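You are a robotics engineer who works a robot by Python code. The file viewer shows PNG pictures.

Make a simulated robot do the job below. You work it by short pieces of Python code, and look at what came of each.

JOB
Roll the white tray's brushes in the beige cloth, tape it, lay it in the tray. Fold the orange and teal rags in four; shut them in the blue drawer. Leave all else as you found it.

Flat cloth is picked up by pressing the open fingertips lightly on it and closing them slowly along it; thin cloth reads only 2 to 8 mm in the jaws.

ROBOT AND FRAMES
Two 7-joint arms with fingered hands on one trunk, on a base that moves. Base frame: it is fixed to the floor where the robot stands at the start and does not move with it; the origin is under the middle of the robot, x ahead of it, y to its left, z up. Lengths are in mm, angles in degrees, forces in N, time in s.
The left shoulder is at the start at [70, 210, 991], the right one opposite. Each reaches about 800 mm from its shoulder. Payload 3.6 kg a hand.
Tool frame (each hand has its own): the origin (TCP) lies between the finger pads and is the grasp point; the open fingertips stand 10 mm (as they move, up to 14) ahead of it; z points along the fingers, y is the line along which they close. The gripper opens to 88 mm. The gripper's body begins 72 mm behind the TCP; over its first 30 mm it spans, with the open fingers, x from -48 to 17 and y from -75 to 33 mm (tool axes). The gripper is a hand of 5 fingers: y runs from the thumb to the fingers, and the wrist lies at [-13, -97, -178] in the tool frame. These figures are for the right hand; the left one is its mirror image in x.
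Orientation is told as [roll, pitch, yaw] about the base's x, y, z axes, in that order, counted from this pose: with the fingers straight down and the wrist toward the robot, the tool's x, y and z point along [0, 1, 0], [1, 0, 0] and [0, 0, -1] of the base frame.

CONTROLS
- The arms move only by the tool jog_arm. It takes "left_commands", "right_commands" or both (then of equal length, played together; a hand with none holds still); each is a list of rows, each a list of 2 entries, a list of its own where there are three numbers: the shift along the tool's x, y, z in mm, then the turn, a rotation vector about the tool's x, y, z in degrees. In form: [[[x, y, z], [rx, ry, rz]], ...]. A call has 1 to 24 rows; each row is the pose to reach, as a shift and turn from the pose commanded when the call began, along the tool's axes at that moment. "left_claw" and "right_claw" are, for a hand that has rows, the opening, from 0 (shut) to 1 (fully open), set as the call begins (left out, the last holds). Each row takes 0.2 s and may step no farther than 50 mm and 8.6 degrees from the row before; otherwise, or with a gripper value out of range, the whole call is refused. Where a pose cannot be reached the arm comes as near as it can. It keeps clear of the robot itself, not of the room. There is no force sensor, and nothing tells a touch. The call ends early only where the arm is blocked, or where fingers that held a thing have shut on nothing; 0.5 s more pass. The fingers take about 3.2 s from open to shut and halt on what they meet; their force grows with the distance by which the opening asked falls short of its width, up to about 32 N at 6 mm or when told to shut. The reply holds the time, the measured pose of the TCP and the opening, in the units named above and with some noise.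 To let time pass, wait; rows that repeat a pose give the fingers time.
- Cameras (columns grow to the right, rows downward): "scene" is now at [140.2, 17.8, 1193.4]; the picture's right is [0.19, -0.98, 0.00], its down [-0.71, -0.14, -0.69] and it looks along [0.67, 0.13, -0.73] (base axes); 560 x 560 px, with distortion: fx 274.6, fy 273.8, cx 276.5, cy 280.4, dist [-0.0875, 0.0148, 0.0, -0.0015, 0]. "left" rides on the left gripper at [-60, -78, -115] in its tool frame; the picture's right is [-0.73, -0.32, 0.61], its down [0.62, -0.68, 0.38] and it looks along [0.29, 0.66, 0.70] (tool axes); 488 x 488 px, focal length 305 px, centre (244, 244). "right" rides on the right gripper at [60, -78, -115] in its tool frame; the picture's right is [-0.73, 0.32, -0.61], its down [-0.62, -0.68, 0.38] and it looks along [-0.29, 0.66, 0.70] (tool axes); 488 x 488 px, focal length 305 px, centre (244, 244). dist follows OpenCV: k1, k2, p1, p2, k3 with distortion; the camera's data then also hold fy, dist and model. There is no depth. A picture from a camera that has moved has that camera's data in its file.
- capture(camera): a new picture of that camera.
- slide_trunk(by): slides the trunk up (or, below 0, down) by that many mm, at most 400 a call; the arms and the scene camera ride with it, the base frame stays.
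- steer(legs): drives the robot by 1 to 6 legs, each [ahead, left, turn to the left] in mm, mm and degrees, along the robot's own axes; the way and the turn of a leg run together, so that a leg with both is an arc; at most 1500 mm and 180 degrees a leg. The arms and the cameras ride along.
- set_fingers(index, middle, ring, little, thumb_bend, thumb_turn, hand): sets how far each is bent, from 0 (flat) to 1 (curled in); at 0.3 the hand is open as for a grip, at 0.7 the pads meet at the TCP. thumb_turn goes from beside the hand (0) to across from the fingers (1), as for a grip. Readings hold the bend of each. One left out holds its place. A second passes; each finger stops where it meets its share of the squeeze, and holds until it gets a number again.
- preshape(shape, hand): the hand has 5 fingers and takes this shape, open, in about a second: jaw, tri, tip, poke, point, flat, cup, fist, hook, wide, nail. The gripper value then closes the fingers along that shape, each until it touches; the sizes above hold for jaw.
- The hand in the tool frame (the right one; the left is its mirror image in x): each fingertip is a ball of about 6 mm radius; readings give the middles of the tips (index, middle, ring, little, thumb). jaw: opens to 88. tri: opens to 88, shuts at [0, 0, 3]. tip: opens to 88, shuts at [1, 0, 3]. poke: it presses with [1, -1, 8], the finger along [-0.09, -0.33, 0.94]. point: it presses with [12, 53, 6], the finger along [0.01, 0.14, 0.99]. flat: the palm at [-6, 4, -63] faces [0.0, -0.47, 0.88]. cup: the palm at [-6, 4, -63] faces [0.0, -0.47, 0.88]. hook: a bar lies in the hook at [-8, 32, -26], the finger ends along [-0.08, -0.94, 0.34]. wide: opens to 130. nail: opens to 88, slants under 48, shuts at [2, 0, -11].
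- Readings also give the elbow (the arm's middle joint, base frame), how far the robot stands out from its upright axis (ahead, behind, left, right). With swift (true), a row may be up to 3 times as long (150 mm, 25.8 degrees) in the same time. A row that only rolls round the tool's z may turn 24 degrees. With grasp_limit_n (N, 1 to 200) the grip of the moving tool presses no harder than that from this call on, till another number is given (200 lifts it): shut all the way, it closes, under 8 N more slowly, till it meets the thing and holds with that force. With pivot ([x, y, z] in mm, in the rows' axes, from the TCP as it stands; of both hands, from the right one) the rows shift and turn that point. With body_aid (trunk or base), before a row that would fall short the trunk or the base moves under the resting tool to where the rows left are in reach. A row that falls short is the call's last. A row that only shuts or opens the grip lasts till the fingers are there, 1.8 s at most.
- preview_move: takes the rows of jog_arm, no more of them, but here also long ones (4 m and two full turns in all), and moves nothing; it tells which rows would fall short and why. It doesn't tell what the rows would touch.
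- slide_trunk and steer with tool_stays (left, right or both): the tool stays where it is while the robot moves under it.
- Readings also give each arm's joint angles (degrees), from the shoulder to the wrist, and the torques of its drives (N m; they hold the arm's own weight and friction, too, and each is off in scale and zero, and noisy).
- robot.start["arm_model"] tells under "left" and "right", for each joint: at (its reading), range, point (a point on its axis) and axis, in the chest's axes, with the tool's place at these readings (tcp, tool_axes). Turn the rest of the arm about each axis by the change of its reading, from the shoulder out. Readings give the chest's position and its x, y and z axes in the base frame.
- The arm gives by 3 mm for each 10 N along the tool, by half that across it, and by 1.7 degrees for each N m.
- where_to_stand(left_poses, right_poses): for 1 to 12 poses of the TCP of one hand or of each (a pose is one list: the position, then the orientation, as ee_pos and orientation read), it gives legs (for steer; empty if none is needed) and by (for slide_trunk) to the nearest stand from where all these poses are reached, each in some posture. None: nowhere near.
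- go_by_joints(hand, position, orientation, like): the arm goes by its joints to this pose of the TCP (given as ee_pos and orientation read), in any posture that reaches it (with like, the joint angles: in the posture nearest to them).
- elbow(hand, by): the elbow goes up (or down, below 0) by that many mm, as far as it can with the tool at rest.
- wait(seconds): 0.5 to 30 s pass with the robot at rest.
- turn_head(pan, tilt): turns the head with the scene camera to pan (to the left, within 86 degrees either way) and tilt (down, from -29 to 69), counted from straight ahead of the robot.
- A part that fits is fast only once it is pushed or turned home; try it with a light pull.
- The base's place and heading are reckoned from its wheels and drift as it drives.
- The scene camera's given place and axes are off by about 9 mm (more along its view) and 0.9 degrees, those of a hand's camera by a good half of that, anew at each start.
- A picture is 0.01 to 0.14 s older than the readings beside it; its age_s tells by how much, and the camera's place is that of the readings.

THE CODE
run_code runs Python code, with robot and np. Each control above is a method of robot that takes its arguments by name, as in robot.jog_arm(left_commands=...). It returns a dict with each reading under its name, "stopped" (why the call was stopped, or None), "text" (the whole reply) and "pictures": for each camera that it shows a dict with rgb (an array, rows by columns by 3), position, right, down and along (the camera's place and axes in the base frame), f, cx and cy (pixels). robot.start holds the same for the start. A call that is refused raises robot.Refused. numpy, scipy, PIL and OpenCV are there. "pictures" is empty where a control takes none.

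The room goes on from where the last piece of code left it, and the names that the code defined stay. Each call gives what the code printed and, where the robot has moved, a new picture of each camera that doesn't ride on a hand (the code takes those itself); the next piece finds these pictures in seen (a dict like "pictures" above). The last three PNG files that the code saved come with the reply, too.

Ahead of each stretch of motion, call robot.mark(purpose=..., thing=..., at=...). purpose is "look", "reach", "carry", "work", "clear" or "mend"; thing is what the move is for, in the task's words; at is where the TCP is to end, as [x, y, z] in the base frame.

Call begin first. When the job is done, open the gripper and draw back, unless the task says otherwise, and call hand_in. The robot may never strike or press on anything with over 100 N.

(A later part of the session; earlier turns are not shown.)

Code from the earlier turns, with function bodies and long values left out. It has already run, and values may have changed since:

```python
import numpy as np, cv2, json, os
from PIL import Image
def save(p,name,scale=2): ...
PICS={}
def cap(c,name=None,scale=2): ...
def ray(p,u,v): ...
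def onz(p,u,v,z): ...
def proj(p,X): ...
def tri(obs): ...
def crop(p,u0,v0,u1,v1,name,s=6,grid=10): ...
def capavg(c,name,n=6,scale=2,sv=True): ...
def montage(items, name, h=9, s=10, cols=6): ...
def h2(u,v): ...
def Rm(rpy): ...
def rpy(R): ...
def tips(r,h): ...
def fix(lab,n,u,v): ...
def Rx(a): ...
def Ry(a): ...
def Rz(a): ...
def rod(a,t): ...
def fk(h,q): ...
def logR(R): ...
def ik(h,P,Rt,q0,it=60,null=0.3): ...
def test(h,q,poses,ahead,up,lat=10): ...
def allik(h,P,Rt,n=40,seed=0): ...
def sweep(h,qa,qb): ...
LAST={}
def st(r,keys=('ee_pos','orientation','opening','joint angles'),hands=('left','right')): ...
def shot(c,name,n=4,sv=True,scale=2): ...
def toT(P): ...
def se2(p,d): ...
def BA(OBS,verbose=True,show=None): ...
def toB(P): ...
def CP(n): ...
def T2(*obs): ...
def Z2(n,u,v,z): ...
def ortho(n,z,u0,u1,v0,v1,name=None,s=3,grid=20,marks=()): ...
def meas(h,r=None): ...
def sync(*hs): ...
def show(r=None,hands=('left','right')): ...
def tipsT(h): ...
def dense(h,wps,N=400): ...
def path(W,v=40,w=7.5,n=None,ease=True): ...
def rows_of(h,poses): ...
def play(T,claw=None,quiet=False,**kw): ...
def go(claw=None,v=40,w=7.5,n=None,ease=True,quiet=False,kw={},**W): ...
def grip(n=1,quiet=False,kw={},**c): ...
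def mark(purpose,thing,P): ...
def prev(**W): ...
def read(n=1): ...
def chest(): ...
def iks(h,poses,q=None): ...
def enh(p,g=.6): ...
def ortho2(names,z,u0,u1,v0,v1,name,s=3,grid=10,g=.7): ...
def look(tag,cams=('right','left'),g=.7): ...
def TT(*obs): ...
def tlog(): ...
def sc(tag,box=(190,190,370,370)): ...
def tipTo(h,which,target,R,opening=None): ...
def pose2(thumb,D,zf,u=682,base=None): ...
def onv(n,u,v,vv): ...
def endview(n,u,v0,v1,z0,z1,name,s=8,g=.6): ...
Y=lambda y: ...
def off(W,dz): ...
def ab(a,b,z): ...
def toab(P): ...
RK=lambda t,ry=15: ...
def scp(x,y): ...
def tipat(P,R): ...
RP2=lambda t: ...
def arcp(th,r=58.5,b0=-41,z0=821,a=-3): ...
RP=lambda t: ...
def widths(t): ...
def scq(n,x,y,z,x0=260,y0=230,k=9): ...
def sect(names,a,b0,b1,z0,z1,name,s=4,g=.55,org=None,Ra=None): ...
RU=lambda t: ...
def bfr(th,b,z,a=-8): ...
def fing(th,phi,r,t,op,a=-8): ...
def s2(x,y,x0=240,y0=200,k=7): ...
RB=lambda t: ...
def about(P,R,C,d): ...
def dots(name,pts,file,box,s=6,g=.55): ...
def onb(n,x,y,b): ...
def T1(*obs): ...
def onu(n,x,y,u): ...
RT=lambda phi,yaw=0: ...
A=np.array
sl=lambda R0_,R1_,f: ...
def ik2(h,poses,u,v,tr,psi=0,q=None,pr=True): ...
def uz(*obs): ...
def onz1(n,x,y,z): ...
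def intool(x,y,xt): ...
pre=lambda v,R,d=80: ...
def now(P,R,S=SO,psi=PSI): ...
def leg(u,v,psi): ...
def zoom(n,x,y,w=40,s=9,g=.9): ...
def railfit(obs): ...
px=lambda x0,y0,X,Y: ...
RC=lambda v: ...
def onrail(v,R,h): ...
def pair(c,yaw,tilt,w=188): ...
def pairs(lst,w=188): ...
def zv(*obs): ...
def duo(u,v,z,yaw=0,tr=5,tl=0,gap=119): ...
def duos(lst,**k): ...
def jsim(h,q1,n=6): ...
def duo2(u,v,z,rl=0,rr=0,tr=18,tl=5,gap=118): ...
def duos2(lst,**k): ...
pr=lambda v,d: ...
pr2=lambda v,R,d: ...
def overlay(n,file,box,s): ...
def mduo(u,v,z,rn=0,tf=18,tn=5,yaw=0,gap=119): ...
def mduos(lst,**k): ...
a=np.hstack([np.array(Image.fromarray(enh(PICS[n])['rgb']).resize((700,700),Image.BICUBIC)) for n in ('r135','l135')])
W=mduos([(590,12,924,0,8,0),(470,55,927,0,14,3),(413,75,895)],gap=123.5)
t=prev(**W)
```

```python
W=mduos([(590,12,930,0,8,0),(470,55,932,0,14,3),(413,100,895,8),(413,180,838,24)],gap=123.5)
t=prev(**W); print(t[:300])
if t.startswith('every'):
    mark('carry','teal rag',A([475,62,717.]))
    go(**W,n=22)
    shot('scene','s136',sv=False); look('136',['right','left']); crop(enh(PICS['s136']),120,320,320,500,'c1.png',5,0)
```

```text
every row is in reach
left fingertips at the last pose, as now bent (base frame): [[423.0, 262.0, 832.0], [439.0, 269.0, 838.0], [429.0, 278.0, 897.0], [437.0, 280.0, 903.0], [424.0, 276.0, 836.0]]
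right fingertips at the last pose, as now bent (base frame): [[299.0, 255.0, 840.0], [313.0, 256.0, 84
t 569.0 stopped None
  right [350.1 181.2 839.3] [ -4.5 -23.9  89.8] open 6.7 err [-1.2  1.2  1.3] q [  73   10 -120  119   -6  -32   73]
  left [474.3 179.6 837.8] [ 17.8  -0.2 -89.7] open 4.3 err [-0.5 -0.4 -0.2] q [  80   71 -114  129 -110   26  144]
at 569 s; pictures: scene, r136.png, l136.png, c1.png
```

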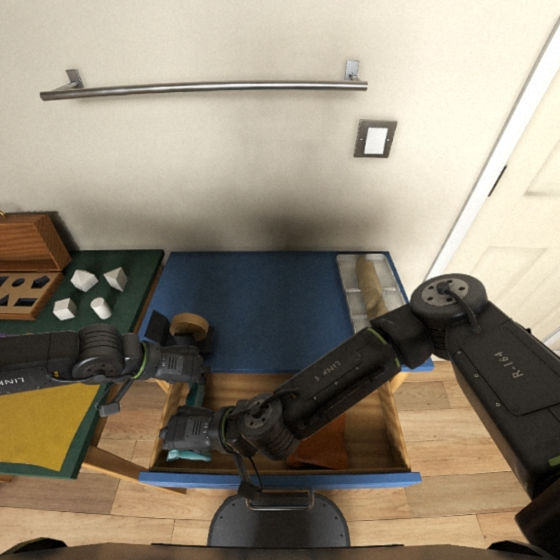

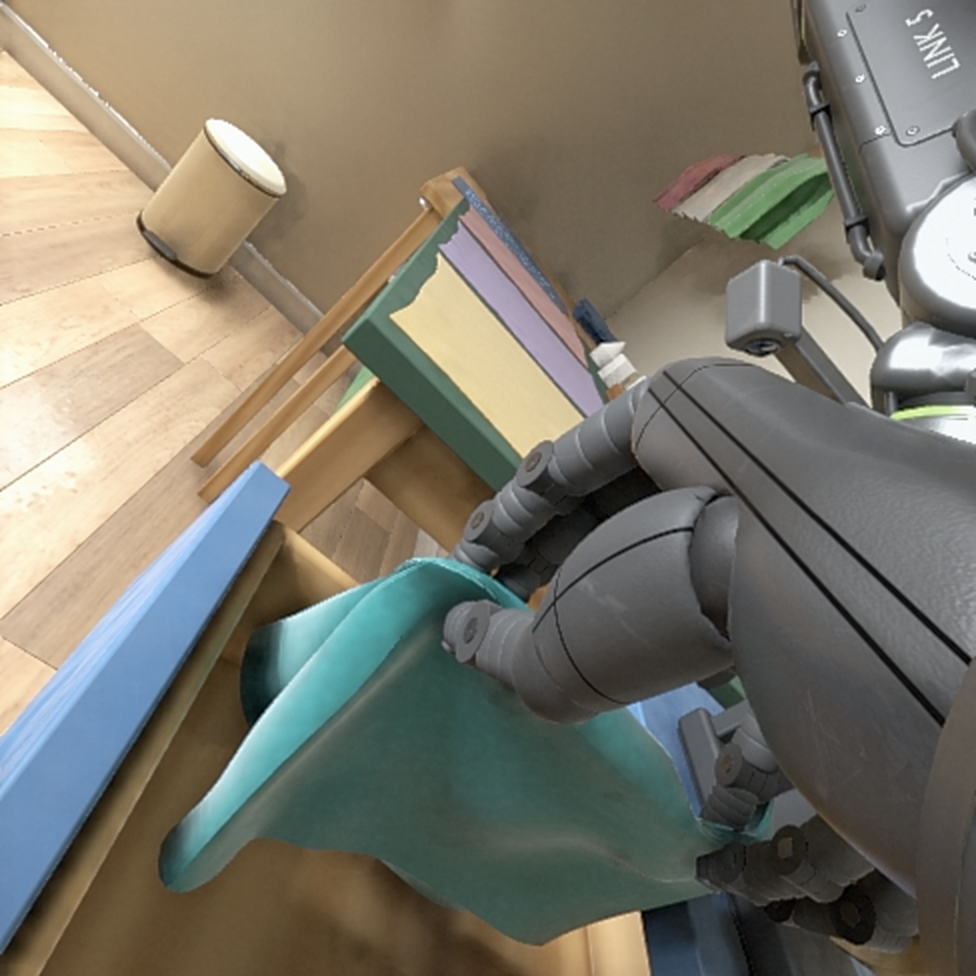

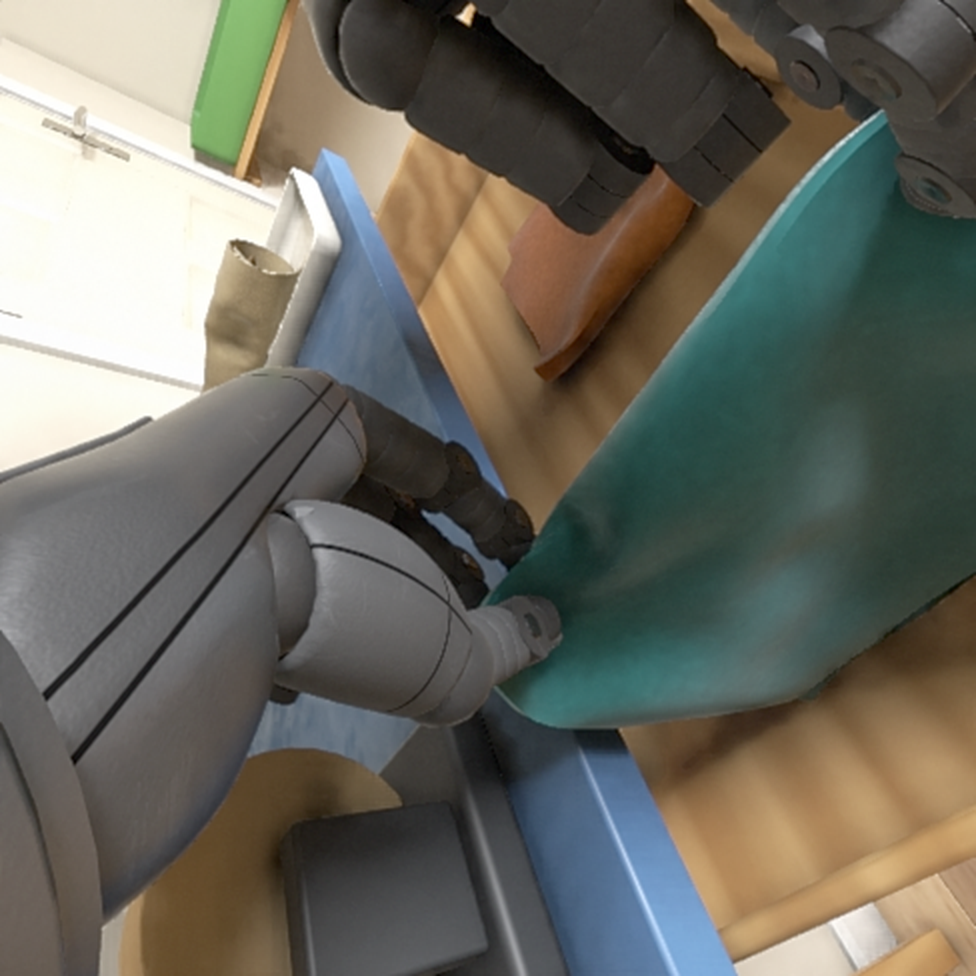

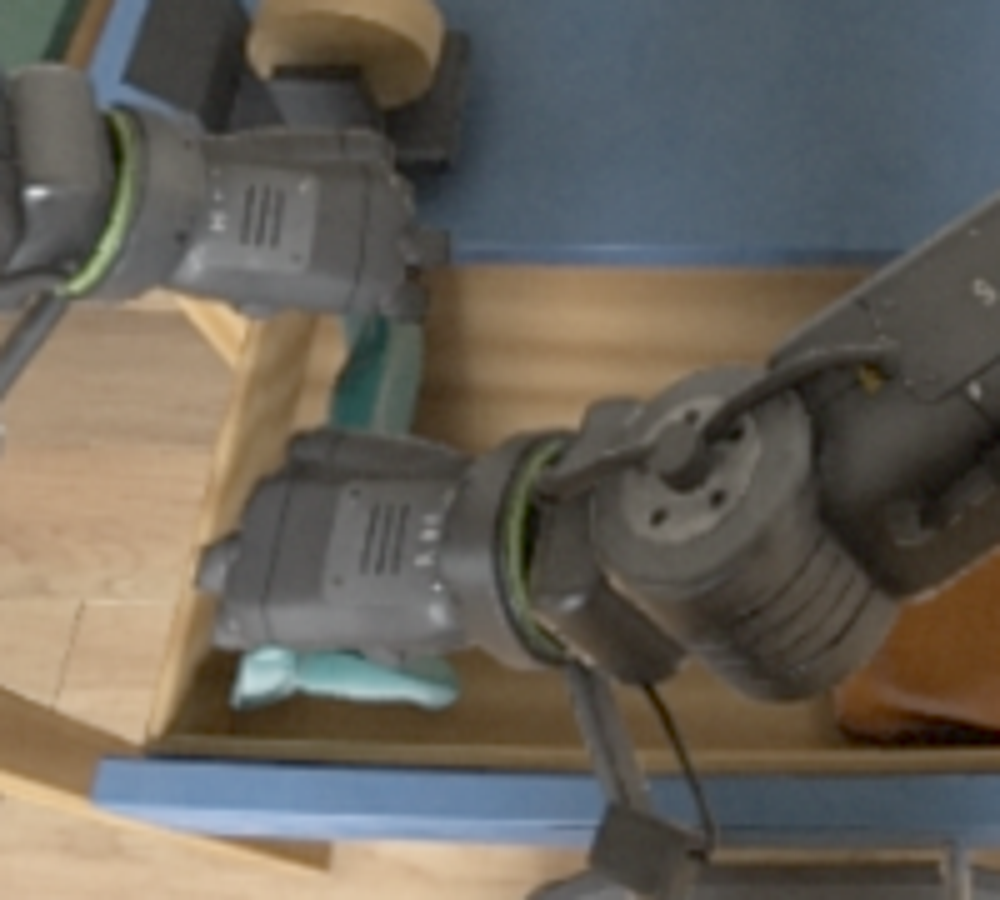

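```python
print('lead',T1(('r136',*h2(175,885)),('s136',120+452/5-.5,320+692/5-.5)))
print('trail',T1(('r136',*h2(246,700)),('s136',120+238/5-.5,320+700/5-.5)))
print('far',T2(('r136',540,944),('l136',810,700)))
print('orange spine far corner',T1(('l136',*h2(545,376)),('r134',*h2(205,636)),('r135',*h2(166,663)),('r133',*h2(181,655))))
```

```text
lead (array([342.6, 143.6, 748.5]), [1.2, 1.2])
trail (array([352.1, 245.1, 694.8]), [8.6, 8.6])
far (array([488.3, 195.7, 729.1]), [16.4, 16.4])
orange spine far corner (array([494.3,  -9.1, 718.6]), [1.0, 0.3, 0.3, 0.6])
at 569 s; pictures: none, as the robot has not moved
```

```python
W=mduos([(413,188,802,34),(413,166,788,34),(413,130,773,31)],gap=123.5)
t=prev(**W); print(t[:200])
go(**W,n=10)
shot('scene','s137',sv=False); look('137',['right','left']); crop(enh(PICS['s137']),120,320,320,500,'c1.png',5,0)
```

```text
every row is in reach
left fingertips at the last pose, as now bent (base frame): [[433.0, 213.0, 768.0], [449.0, 220.0, 773.0], [440.0, 229.0, 832.0], [448.0, 231.0, 839.0], [434.0, 227.0, 771.0]]
ri
t 571.8 stopped None
  right [349.8 130.4 774.7] [ -5.  -31.   89.8] open 6.7 err [-1.4  0.4  1.7] q [  52   26 -114  113  -32  -17   73]
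  left [474.5 129.5 772.8] [ 17.8  -0.1 -89.7] open 4.3 err [-0.3 -0.5 -0.2] q [  59   59 -101  121 -130   28  159]
at 572 s; pictures: scene, r137.png, l137.png, c1.png
```

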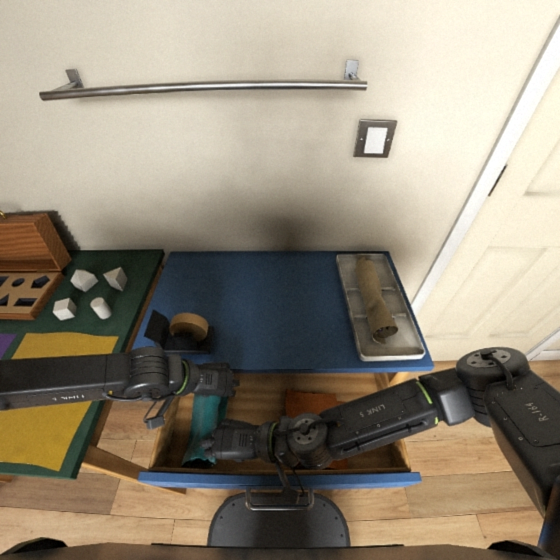

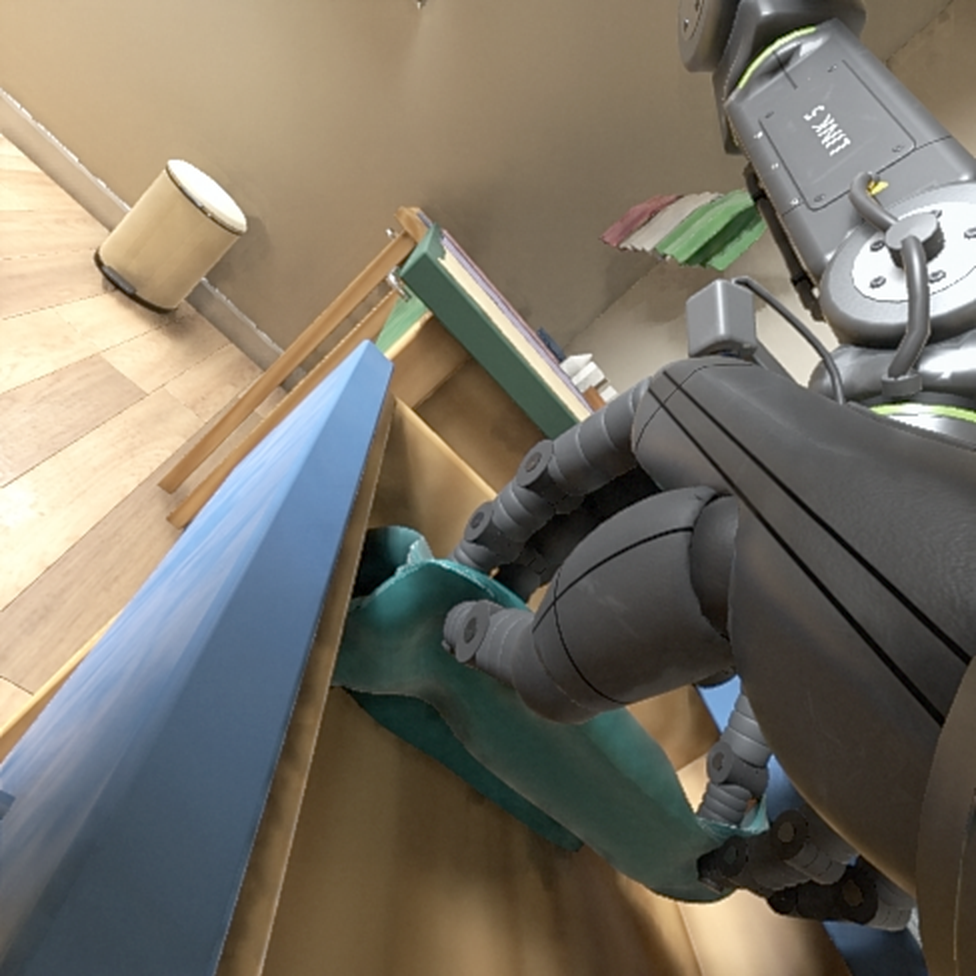

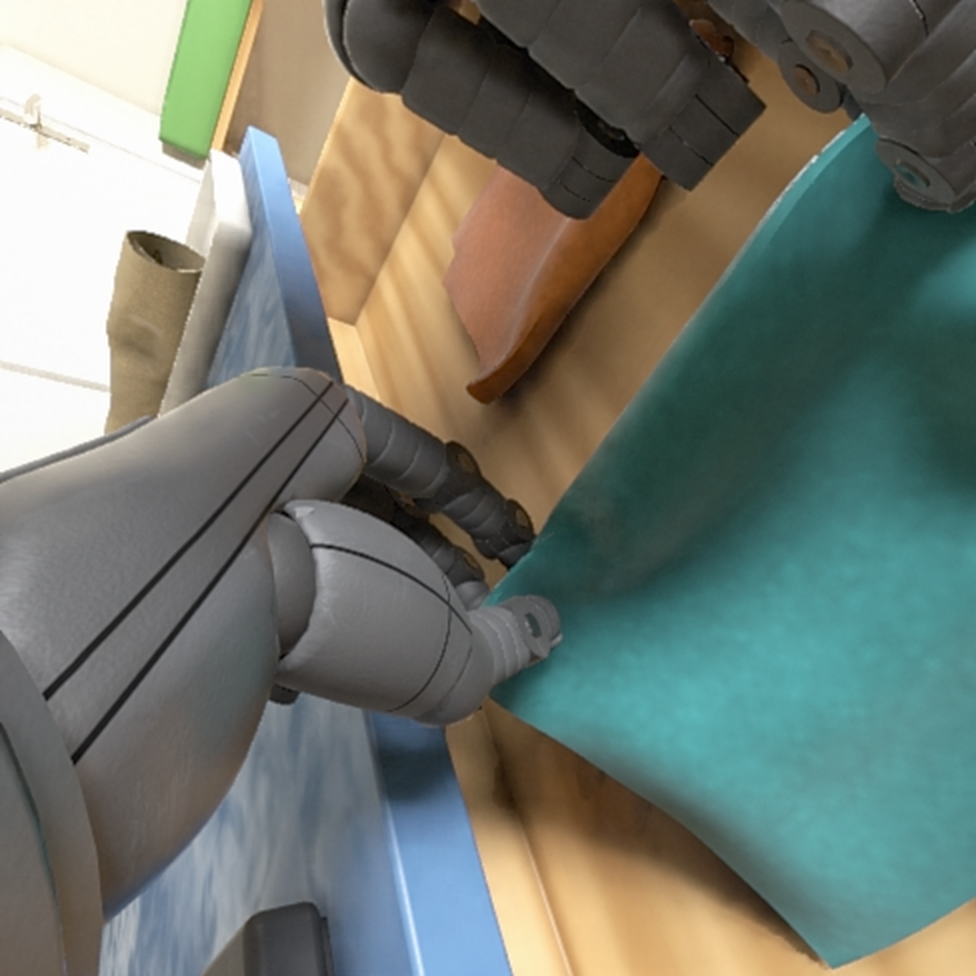

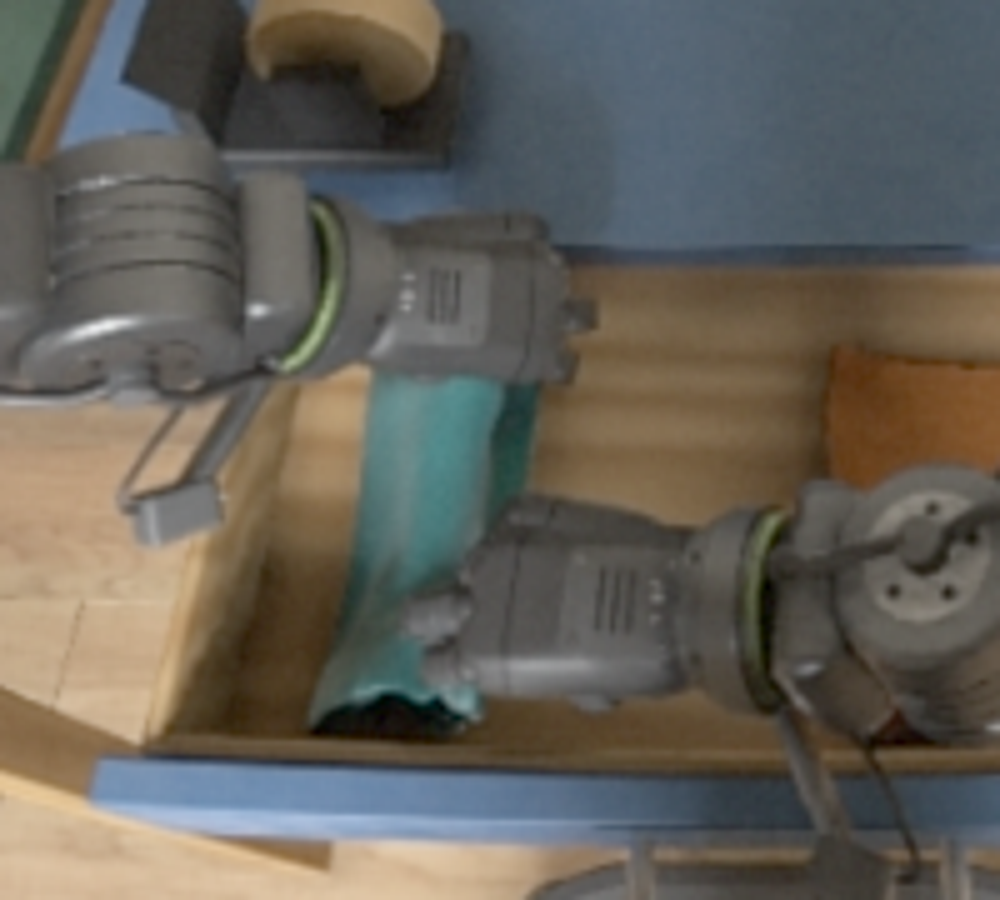

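```python
W=mduos([(413.5,103,744,22),(413.5,75,722,12),(413.5,57,716,8)],gap=123.5)
W1=mduos([(413.5,40,718,8)],gap=123.5); W2=mduos([(413.5,37,750,8),(412,40,835,10)],gap=123.5)
t=prev(**{h:W[h]+W1[h]+W2[h] for h in W}); print(t[:200])
if t.startswith('every'):
    go(**W,n=9)
    shot('left','l138',sv=False); shot('scene','s138',sv=False)
    mark('clear','teal rag',W2['left'][-1][0])
    go(**W1,n=5,ease=False,claw={'left':44,'right':44},quiet=True)
    go(**W2,n=7)
    shot('scene','s139',n=8,sv=False); look('139',['right','left']); crop(enh(PICS['s139']),160,340,360,490,'c1.png',6,0)
```

```text
every row is in reach
left fingertips at the last pose, as now bent (base frame): [[451.0, 125.0, 830.0], [467.0, 132.0, 835.0], [458.0, 141.0, 894.0], [466.0, 143.0, 901.0], [452.0, 139.0, 833.0]]
ri
t 574.0 stopped None
  right [349.8  57.1 718.4] [-4.6 -8.  89.5] open 6.5 err [-1.9  0.1  2.4] q [  70   19 -135  116  -10  -29   69]
  left [475.   56.6 717.5] [ 17.8   0.  -89.7] open 4.1 err [-0.3 -0.4  1.5] q [  32   43  -77  110 -138   38  152]
t 578.4 stopped None
  right [348.4  40.1 837.2] [-4.7 -9.7 89.8] open 44.8 err [-1.8  0.1  2.2] q [  90   24 -134  137    0  -33   70]
  left [473.6  40.3 834.7] [ 17.9  -0.1 -89.7] open 44.6 err [-0.1  0.3 -0.3] q [  37   43  -67  127 -134   57  159]
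at 578 s; pictures: scene, r139.png, l139.png, c1.png
```

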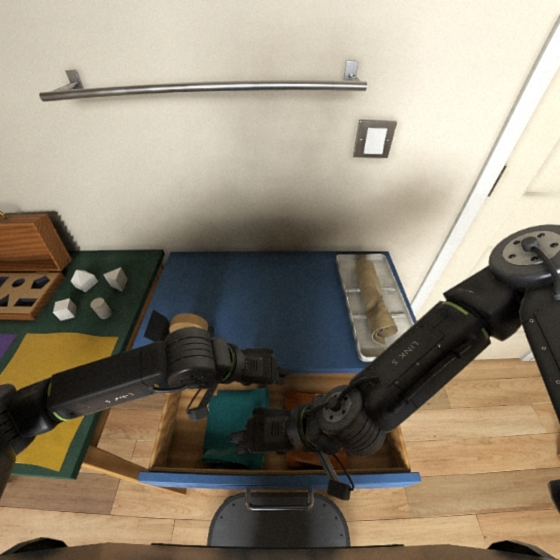

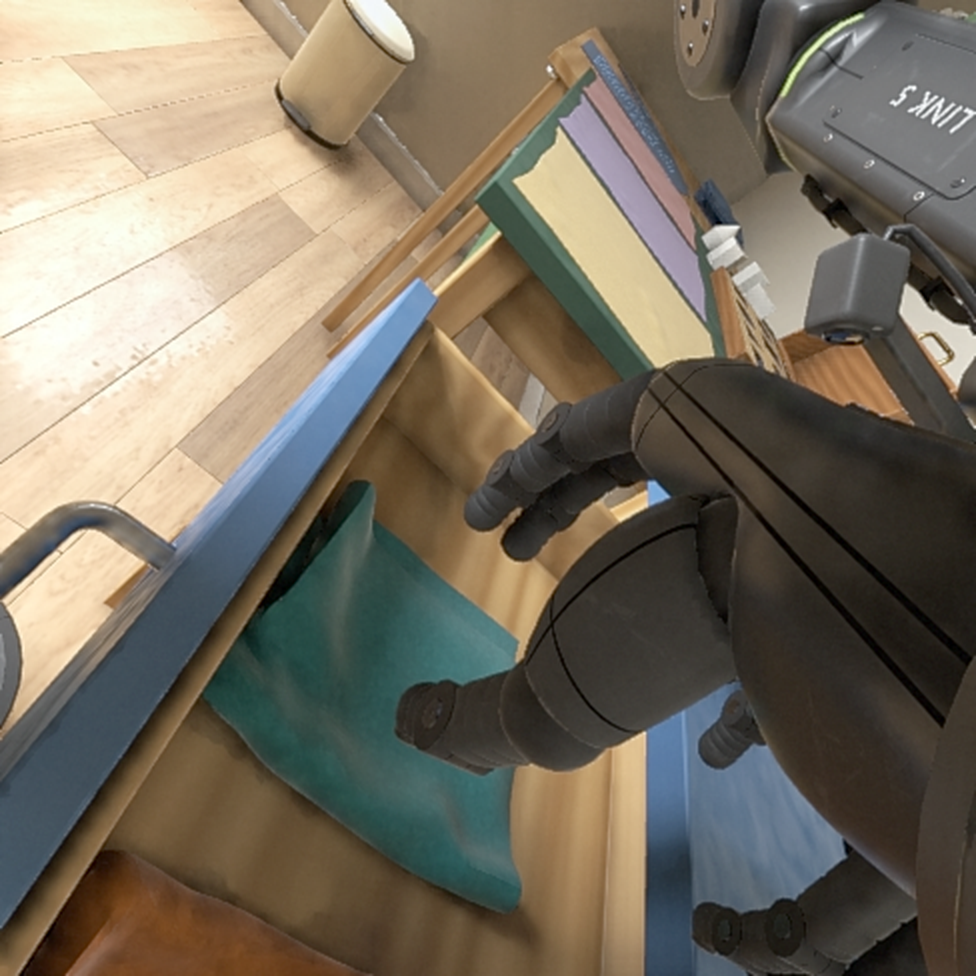

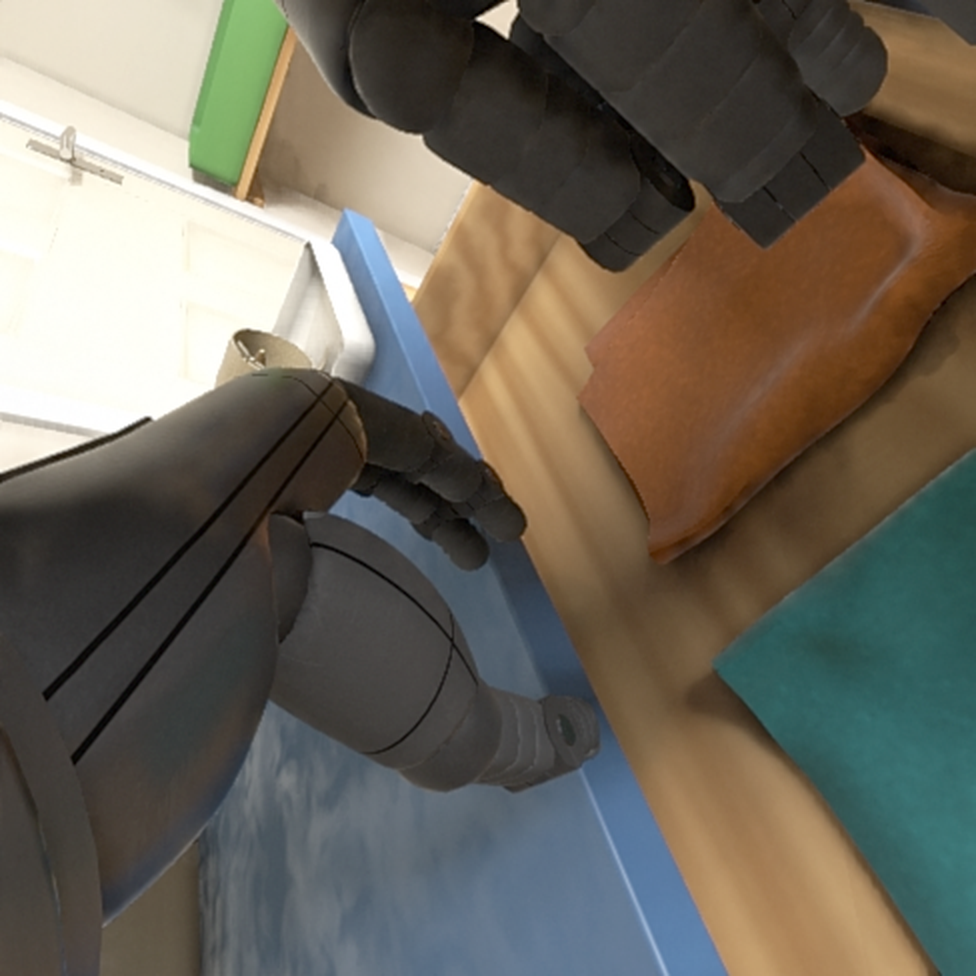

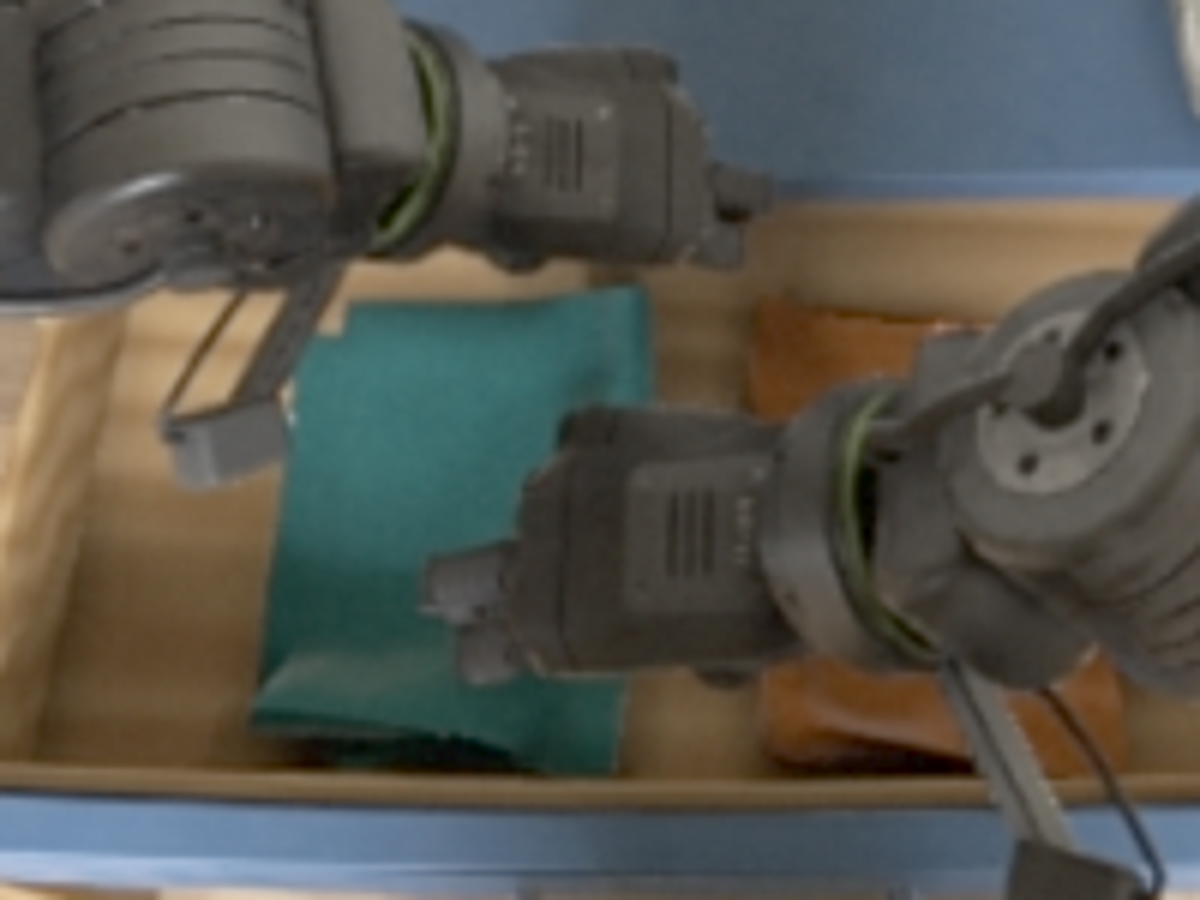

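```python
look(140, ['scene','left','right'])
```

```text
at 578 s; pictures: s140.png, l140.png, r140.png
```

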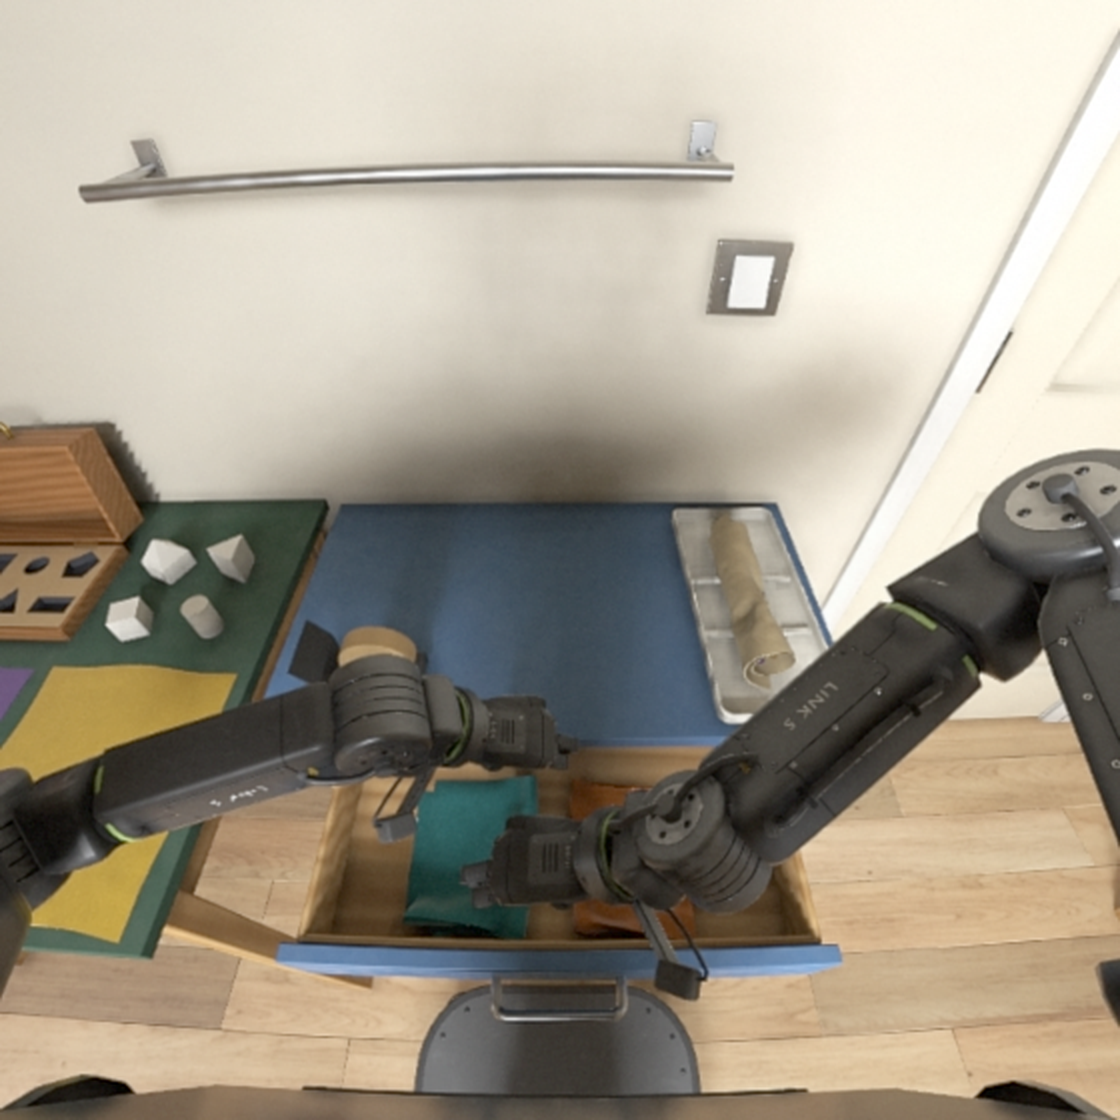

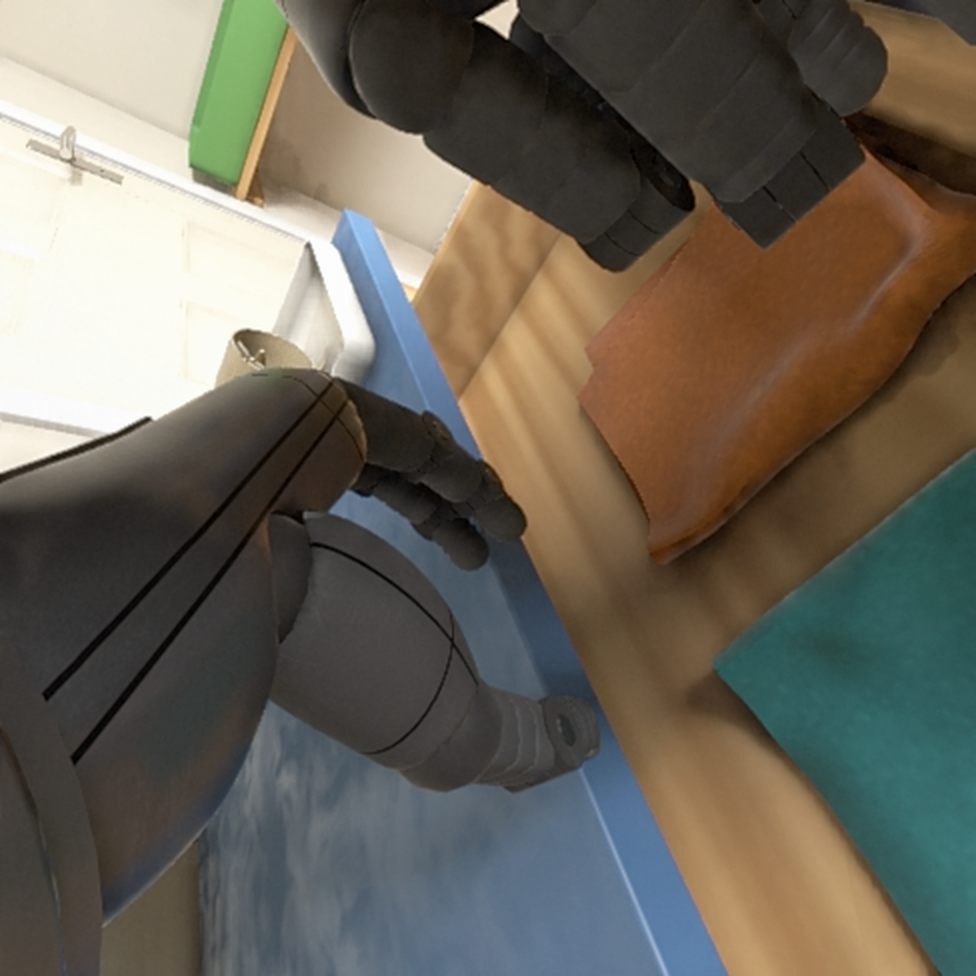

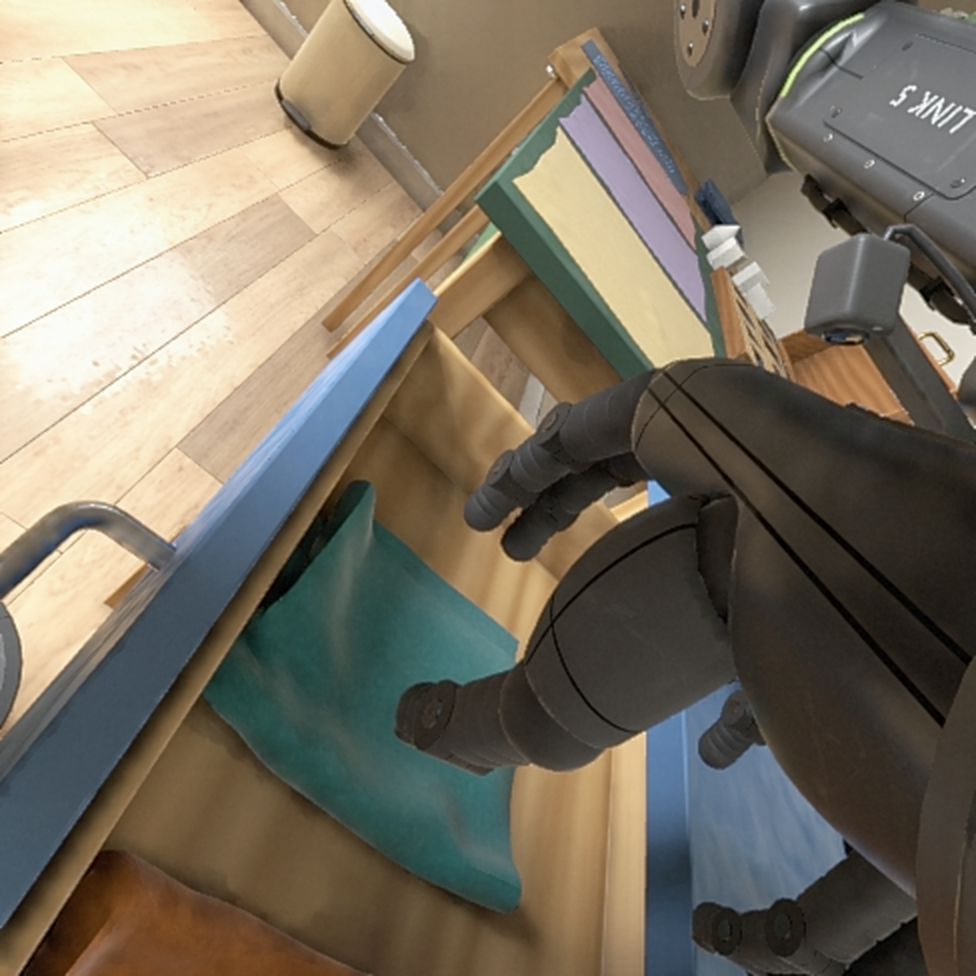

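```python
read()
print({k:LAST[k] for k in LAST if 'stands' in k or 'robot' in k or 'trunk' in k or 'chest' in k})
print('tips',np.round(LAST['right_fingertips'],0))
pR,RR_=meas('right')
for D in (100,130,160):
  for tilt,yaw in ((70,12),(65,5),(75,18)):
    Rp=RT(tilt,yaw)
    W=[(A([215+D,15,815.]),sl(RR_,Rp,.5)),(A([228+D,6,731.]),Rp),(A([320+D,6,731.]),Rp),(A([410+D,6,731.]),Rp),(A([503+D,6,731.]),Rp)]
    print(D,tilt,yaw,prev(right=W)[:330])
    if D==130: iks('right',W)
```

```text
{'trunk travel left (down, up)': [-708.0, 232.0], 'robot x, y, heading': [89.9, 26.0, 11.6], 'stands out': [430.0, 270.0, 470.0, 390.0], 'chest position': [95.0, 29.6, 1172.3], 'chest axes': [[0.9798, 0.2001, -0.0023], [-0.2001, 0.9798, -0.0003], [0.0022, 0.0008, 1.0]]}
tips [[  7.  28.   4.]
 [ -7.  28.   3.]
 [-21.  -6. -47.]
 [-30.  -7. -52.]
 [ -0. -29.   3.]]
100 70 12 every row is in reach
right fingertips at the last pose, as now bent (base frame): [[597.0, 140.0, 757.0], [601.0, 127.0, 757.0], [553.0, 91.0, 742.0], [552.0, 80.0, 743.0], [581.0, 126.0, 703.0]]
100 65 5 every row is in reach
right fingertips at the last pose, as now bent (base frame): [[600.0, 140.0, 755.0], [603.0, 126.0, 756.0], [550.0, 95.0, 746.0], [548.0, 85.0, 748.0], [578.0, 126.0, 704.0]]
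100 75 18 every row is in reach
right fingertips at the last pose, as now bent (base frame): [[593.0, 140.0, 758.0], [599.0, 127.0, 758.0], [557.0, 87.0, 738.0], [557.0, 77.0, 739.0], [583.0, 126.0, 703.0]]
130 70 12 every row is in reach
right fingertips at the last pose, as now bent (base frame): [[626.0, 146.0, 757.0], [631.0, 133.0, 757.0], [583.0, 97.0, 742.0], [582.0, 86.0, 743.0], [610.0, 132.0, 703.0]]
   right [345.  15. 815.] q [ -2.  48. -77. 131. -68. -33.  69.] err 0.0 0.0 elbow [ 165. -409.  945.] wrist [ 220. -127.  887.]
   right [358.   6. 731.] q [ -14.   18.  -68.   80. -129.  -76.  130.] err 0.0 0.0 elbow [ 101. -271.  879.] wrist [165. -48. 701.]
   right [450.   6. 731.] q [  -3.   17.  -68.   77. -120.  -71.  131.] err 0.0 0.0 elbow [ 161. -266.  871.] wrist [257. -48. 701.]
   right [540.   6. 731.] q [   9.   14.  -69.   68. -113.  -67.  135.] err 0.0 0.0 elbow [ 225. -250.  874.] wrist [347. -48. 701.]
   right [633.   6. 731.] q [  23.    8.  -74.   50. -106.  -66.  145.] err 0.0 0.0 elbow [ 294. -214.  893.] wrist [440. -48. 701.]
130 65 5 every row is in reach
right fingertips at the last pose, as now bent (base frame): [[629.0, 146.0, 755.0], [633.0, 132.0, 756.0], [579.0, 101.0, 746.0], [577.0, 91.0, 747.0], [607.0, 132.0, 704.0]]
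   right [345.  15. 815.] q [ -4.  45. -76. 133. -64. -38.  62.] err 0.0 0.0 elbow [ 155. -400.  937.] wrist [ 212. -116.  895.]
   right [358.   6. 731.] q [ -19.   15.  -63.   83. -126.  -74.  124.] err 0.0 0.0 elbow [  78. -254.  882.] wrist [158. -24. 718.]
   right [450.   6. 731.] q [  -8.   14.  -62.   80. -117.  -68.  124.] err 0.0 0.0 elbow [ 138. -249.  869.] wrist [250. -24. 718.]
   right [540.   6. 731.] q [   5.   11.  -63.   72. -109.  -64.  126.] err 0.0 0.0 elbow [ 203. -235.  869.] wrist [340. -24. 718.]
   right [633.   6. 731.] q [  19.    6.  -66.   56. -102.  -62.  133.] err 0.0 0.0 elbow [ 278. -208.  886.] wrist [433. -24. 718.]
130 75 18 every row is in reach
right fingertips at the last pose, as now bent (base frame): [[623.0, 146.0, 758.0], [629.0, 133.0, 758.0], [586.0, 93.0, 738.0], [586.0, 83.0, 738.0], [612.0, 132.0, 703.0]]
   right [345.  15. 815.] q [ -0.  49. -77. 130. -76. -29.  77.] err 0.0 0.0 elbow [ 171. -415.  951.] wrist [ 227. -137.  880.]
   right [358.   6. 731.] q [ -10.   20.  -72.   76. -132.  -79.  136.] err 0.0 0.0 elbow [ 122. -279.  878.] wrist [175. -67. 684.]
   right [450.   6. 731.] q [   1.   19.  -73.   72. -124.  -74.  139.] err 0.0 0.0 elbow [ 181. -273.  873.] wrist [267. -67. 684.]
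   right [540.   6. 731.] q [  13.   15.  -75.   62. -117.  -71.  144.] err 0.0 0.0 elbow [ 243. -253.  879.] wrist [357. -67. 684.]
   right [633.   6. 731.] q [  27.    6.  -80.   40. -110.  -71.  156.] err 0.0 0.0 elbow [ 308. -205.  899.] wrist [450. -67. 684.]
160 70 12 every row is in reach
right fingertips at the last pose, as now bent (base frame): [[655.0, 152.0, 756.0], [660.0, 139.0, 757.0], [612.0, 103.0, 742.0], [611.0, 92.0, 743.0], [639.0, 138.0, 703.0]]
160 65 5 every row is in reach
right fingertips at the last pose, as now bent (base frame): [[659.0, 152.0, 755.0], [662.0, 138.0, 756.0], [609.0, 107.0, 746.0], [606.0, 97.0, 747.0], [637.0, 138.0, 704.0]]
160 75 18 every row is in reach
right fingertips at the last pose, as now bent (base frame): [[652.0, 152.0, 757.0], [658.0, 139.0, 758.0], [615.0, 99.0, 738.0], [615.0, 89.0, 738.0], [642.0, 138.0, 703.0]]
at 578 s; pictures: scene
```

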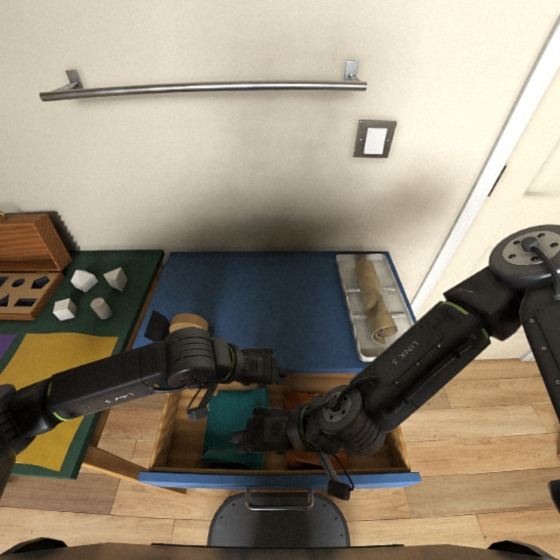

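```python
mark('reach','blue drawer handle',A([238,40,837.]))
r=robot.steer(legs=[leg(-10,9,0)]); show(r); sync(); print(chest()[0])
look(141,['scene','left','right'])
```

```text
t 580.3 stopped None
  left [366.5  42.4 834.4] [ 17.8  -0.1 -89.3] open 44.6 err [-107.3    2.4   -0.6] q [  37   43  -67  127 -134   57  159]
  right [241.8  42.1 836.2] [-4.7 -9.7 90.2] open 44.8 err [-108.5    2.1    1.2] q [  90   24 -134  136    0  -33   70]
[  -7.9    9.5 1172.3]
at 580 s; pictures: scene, s141.png, l141.png, r141.png
```

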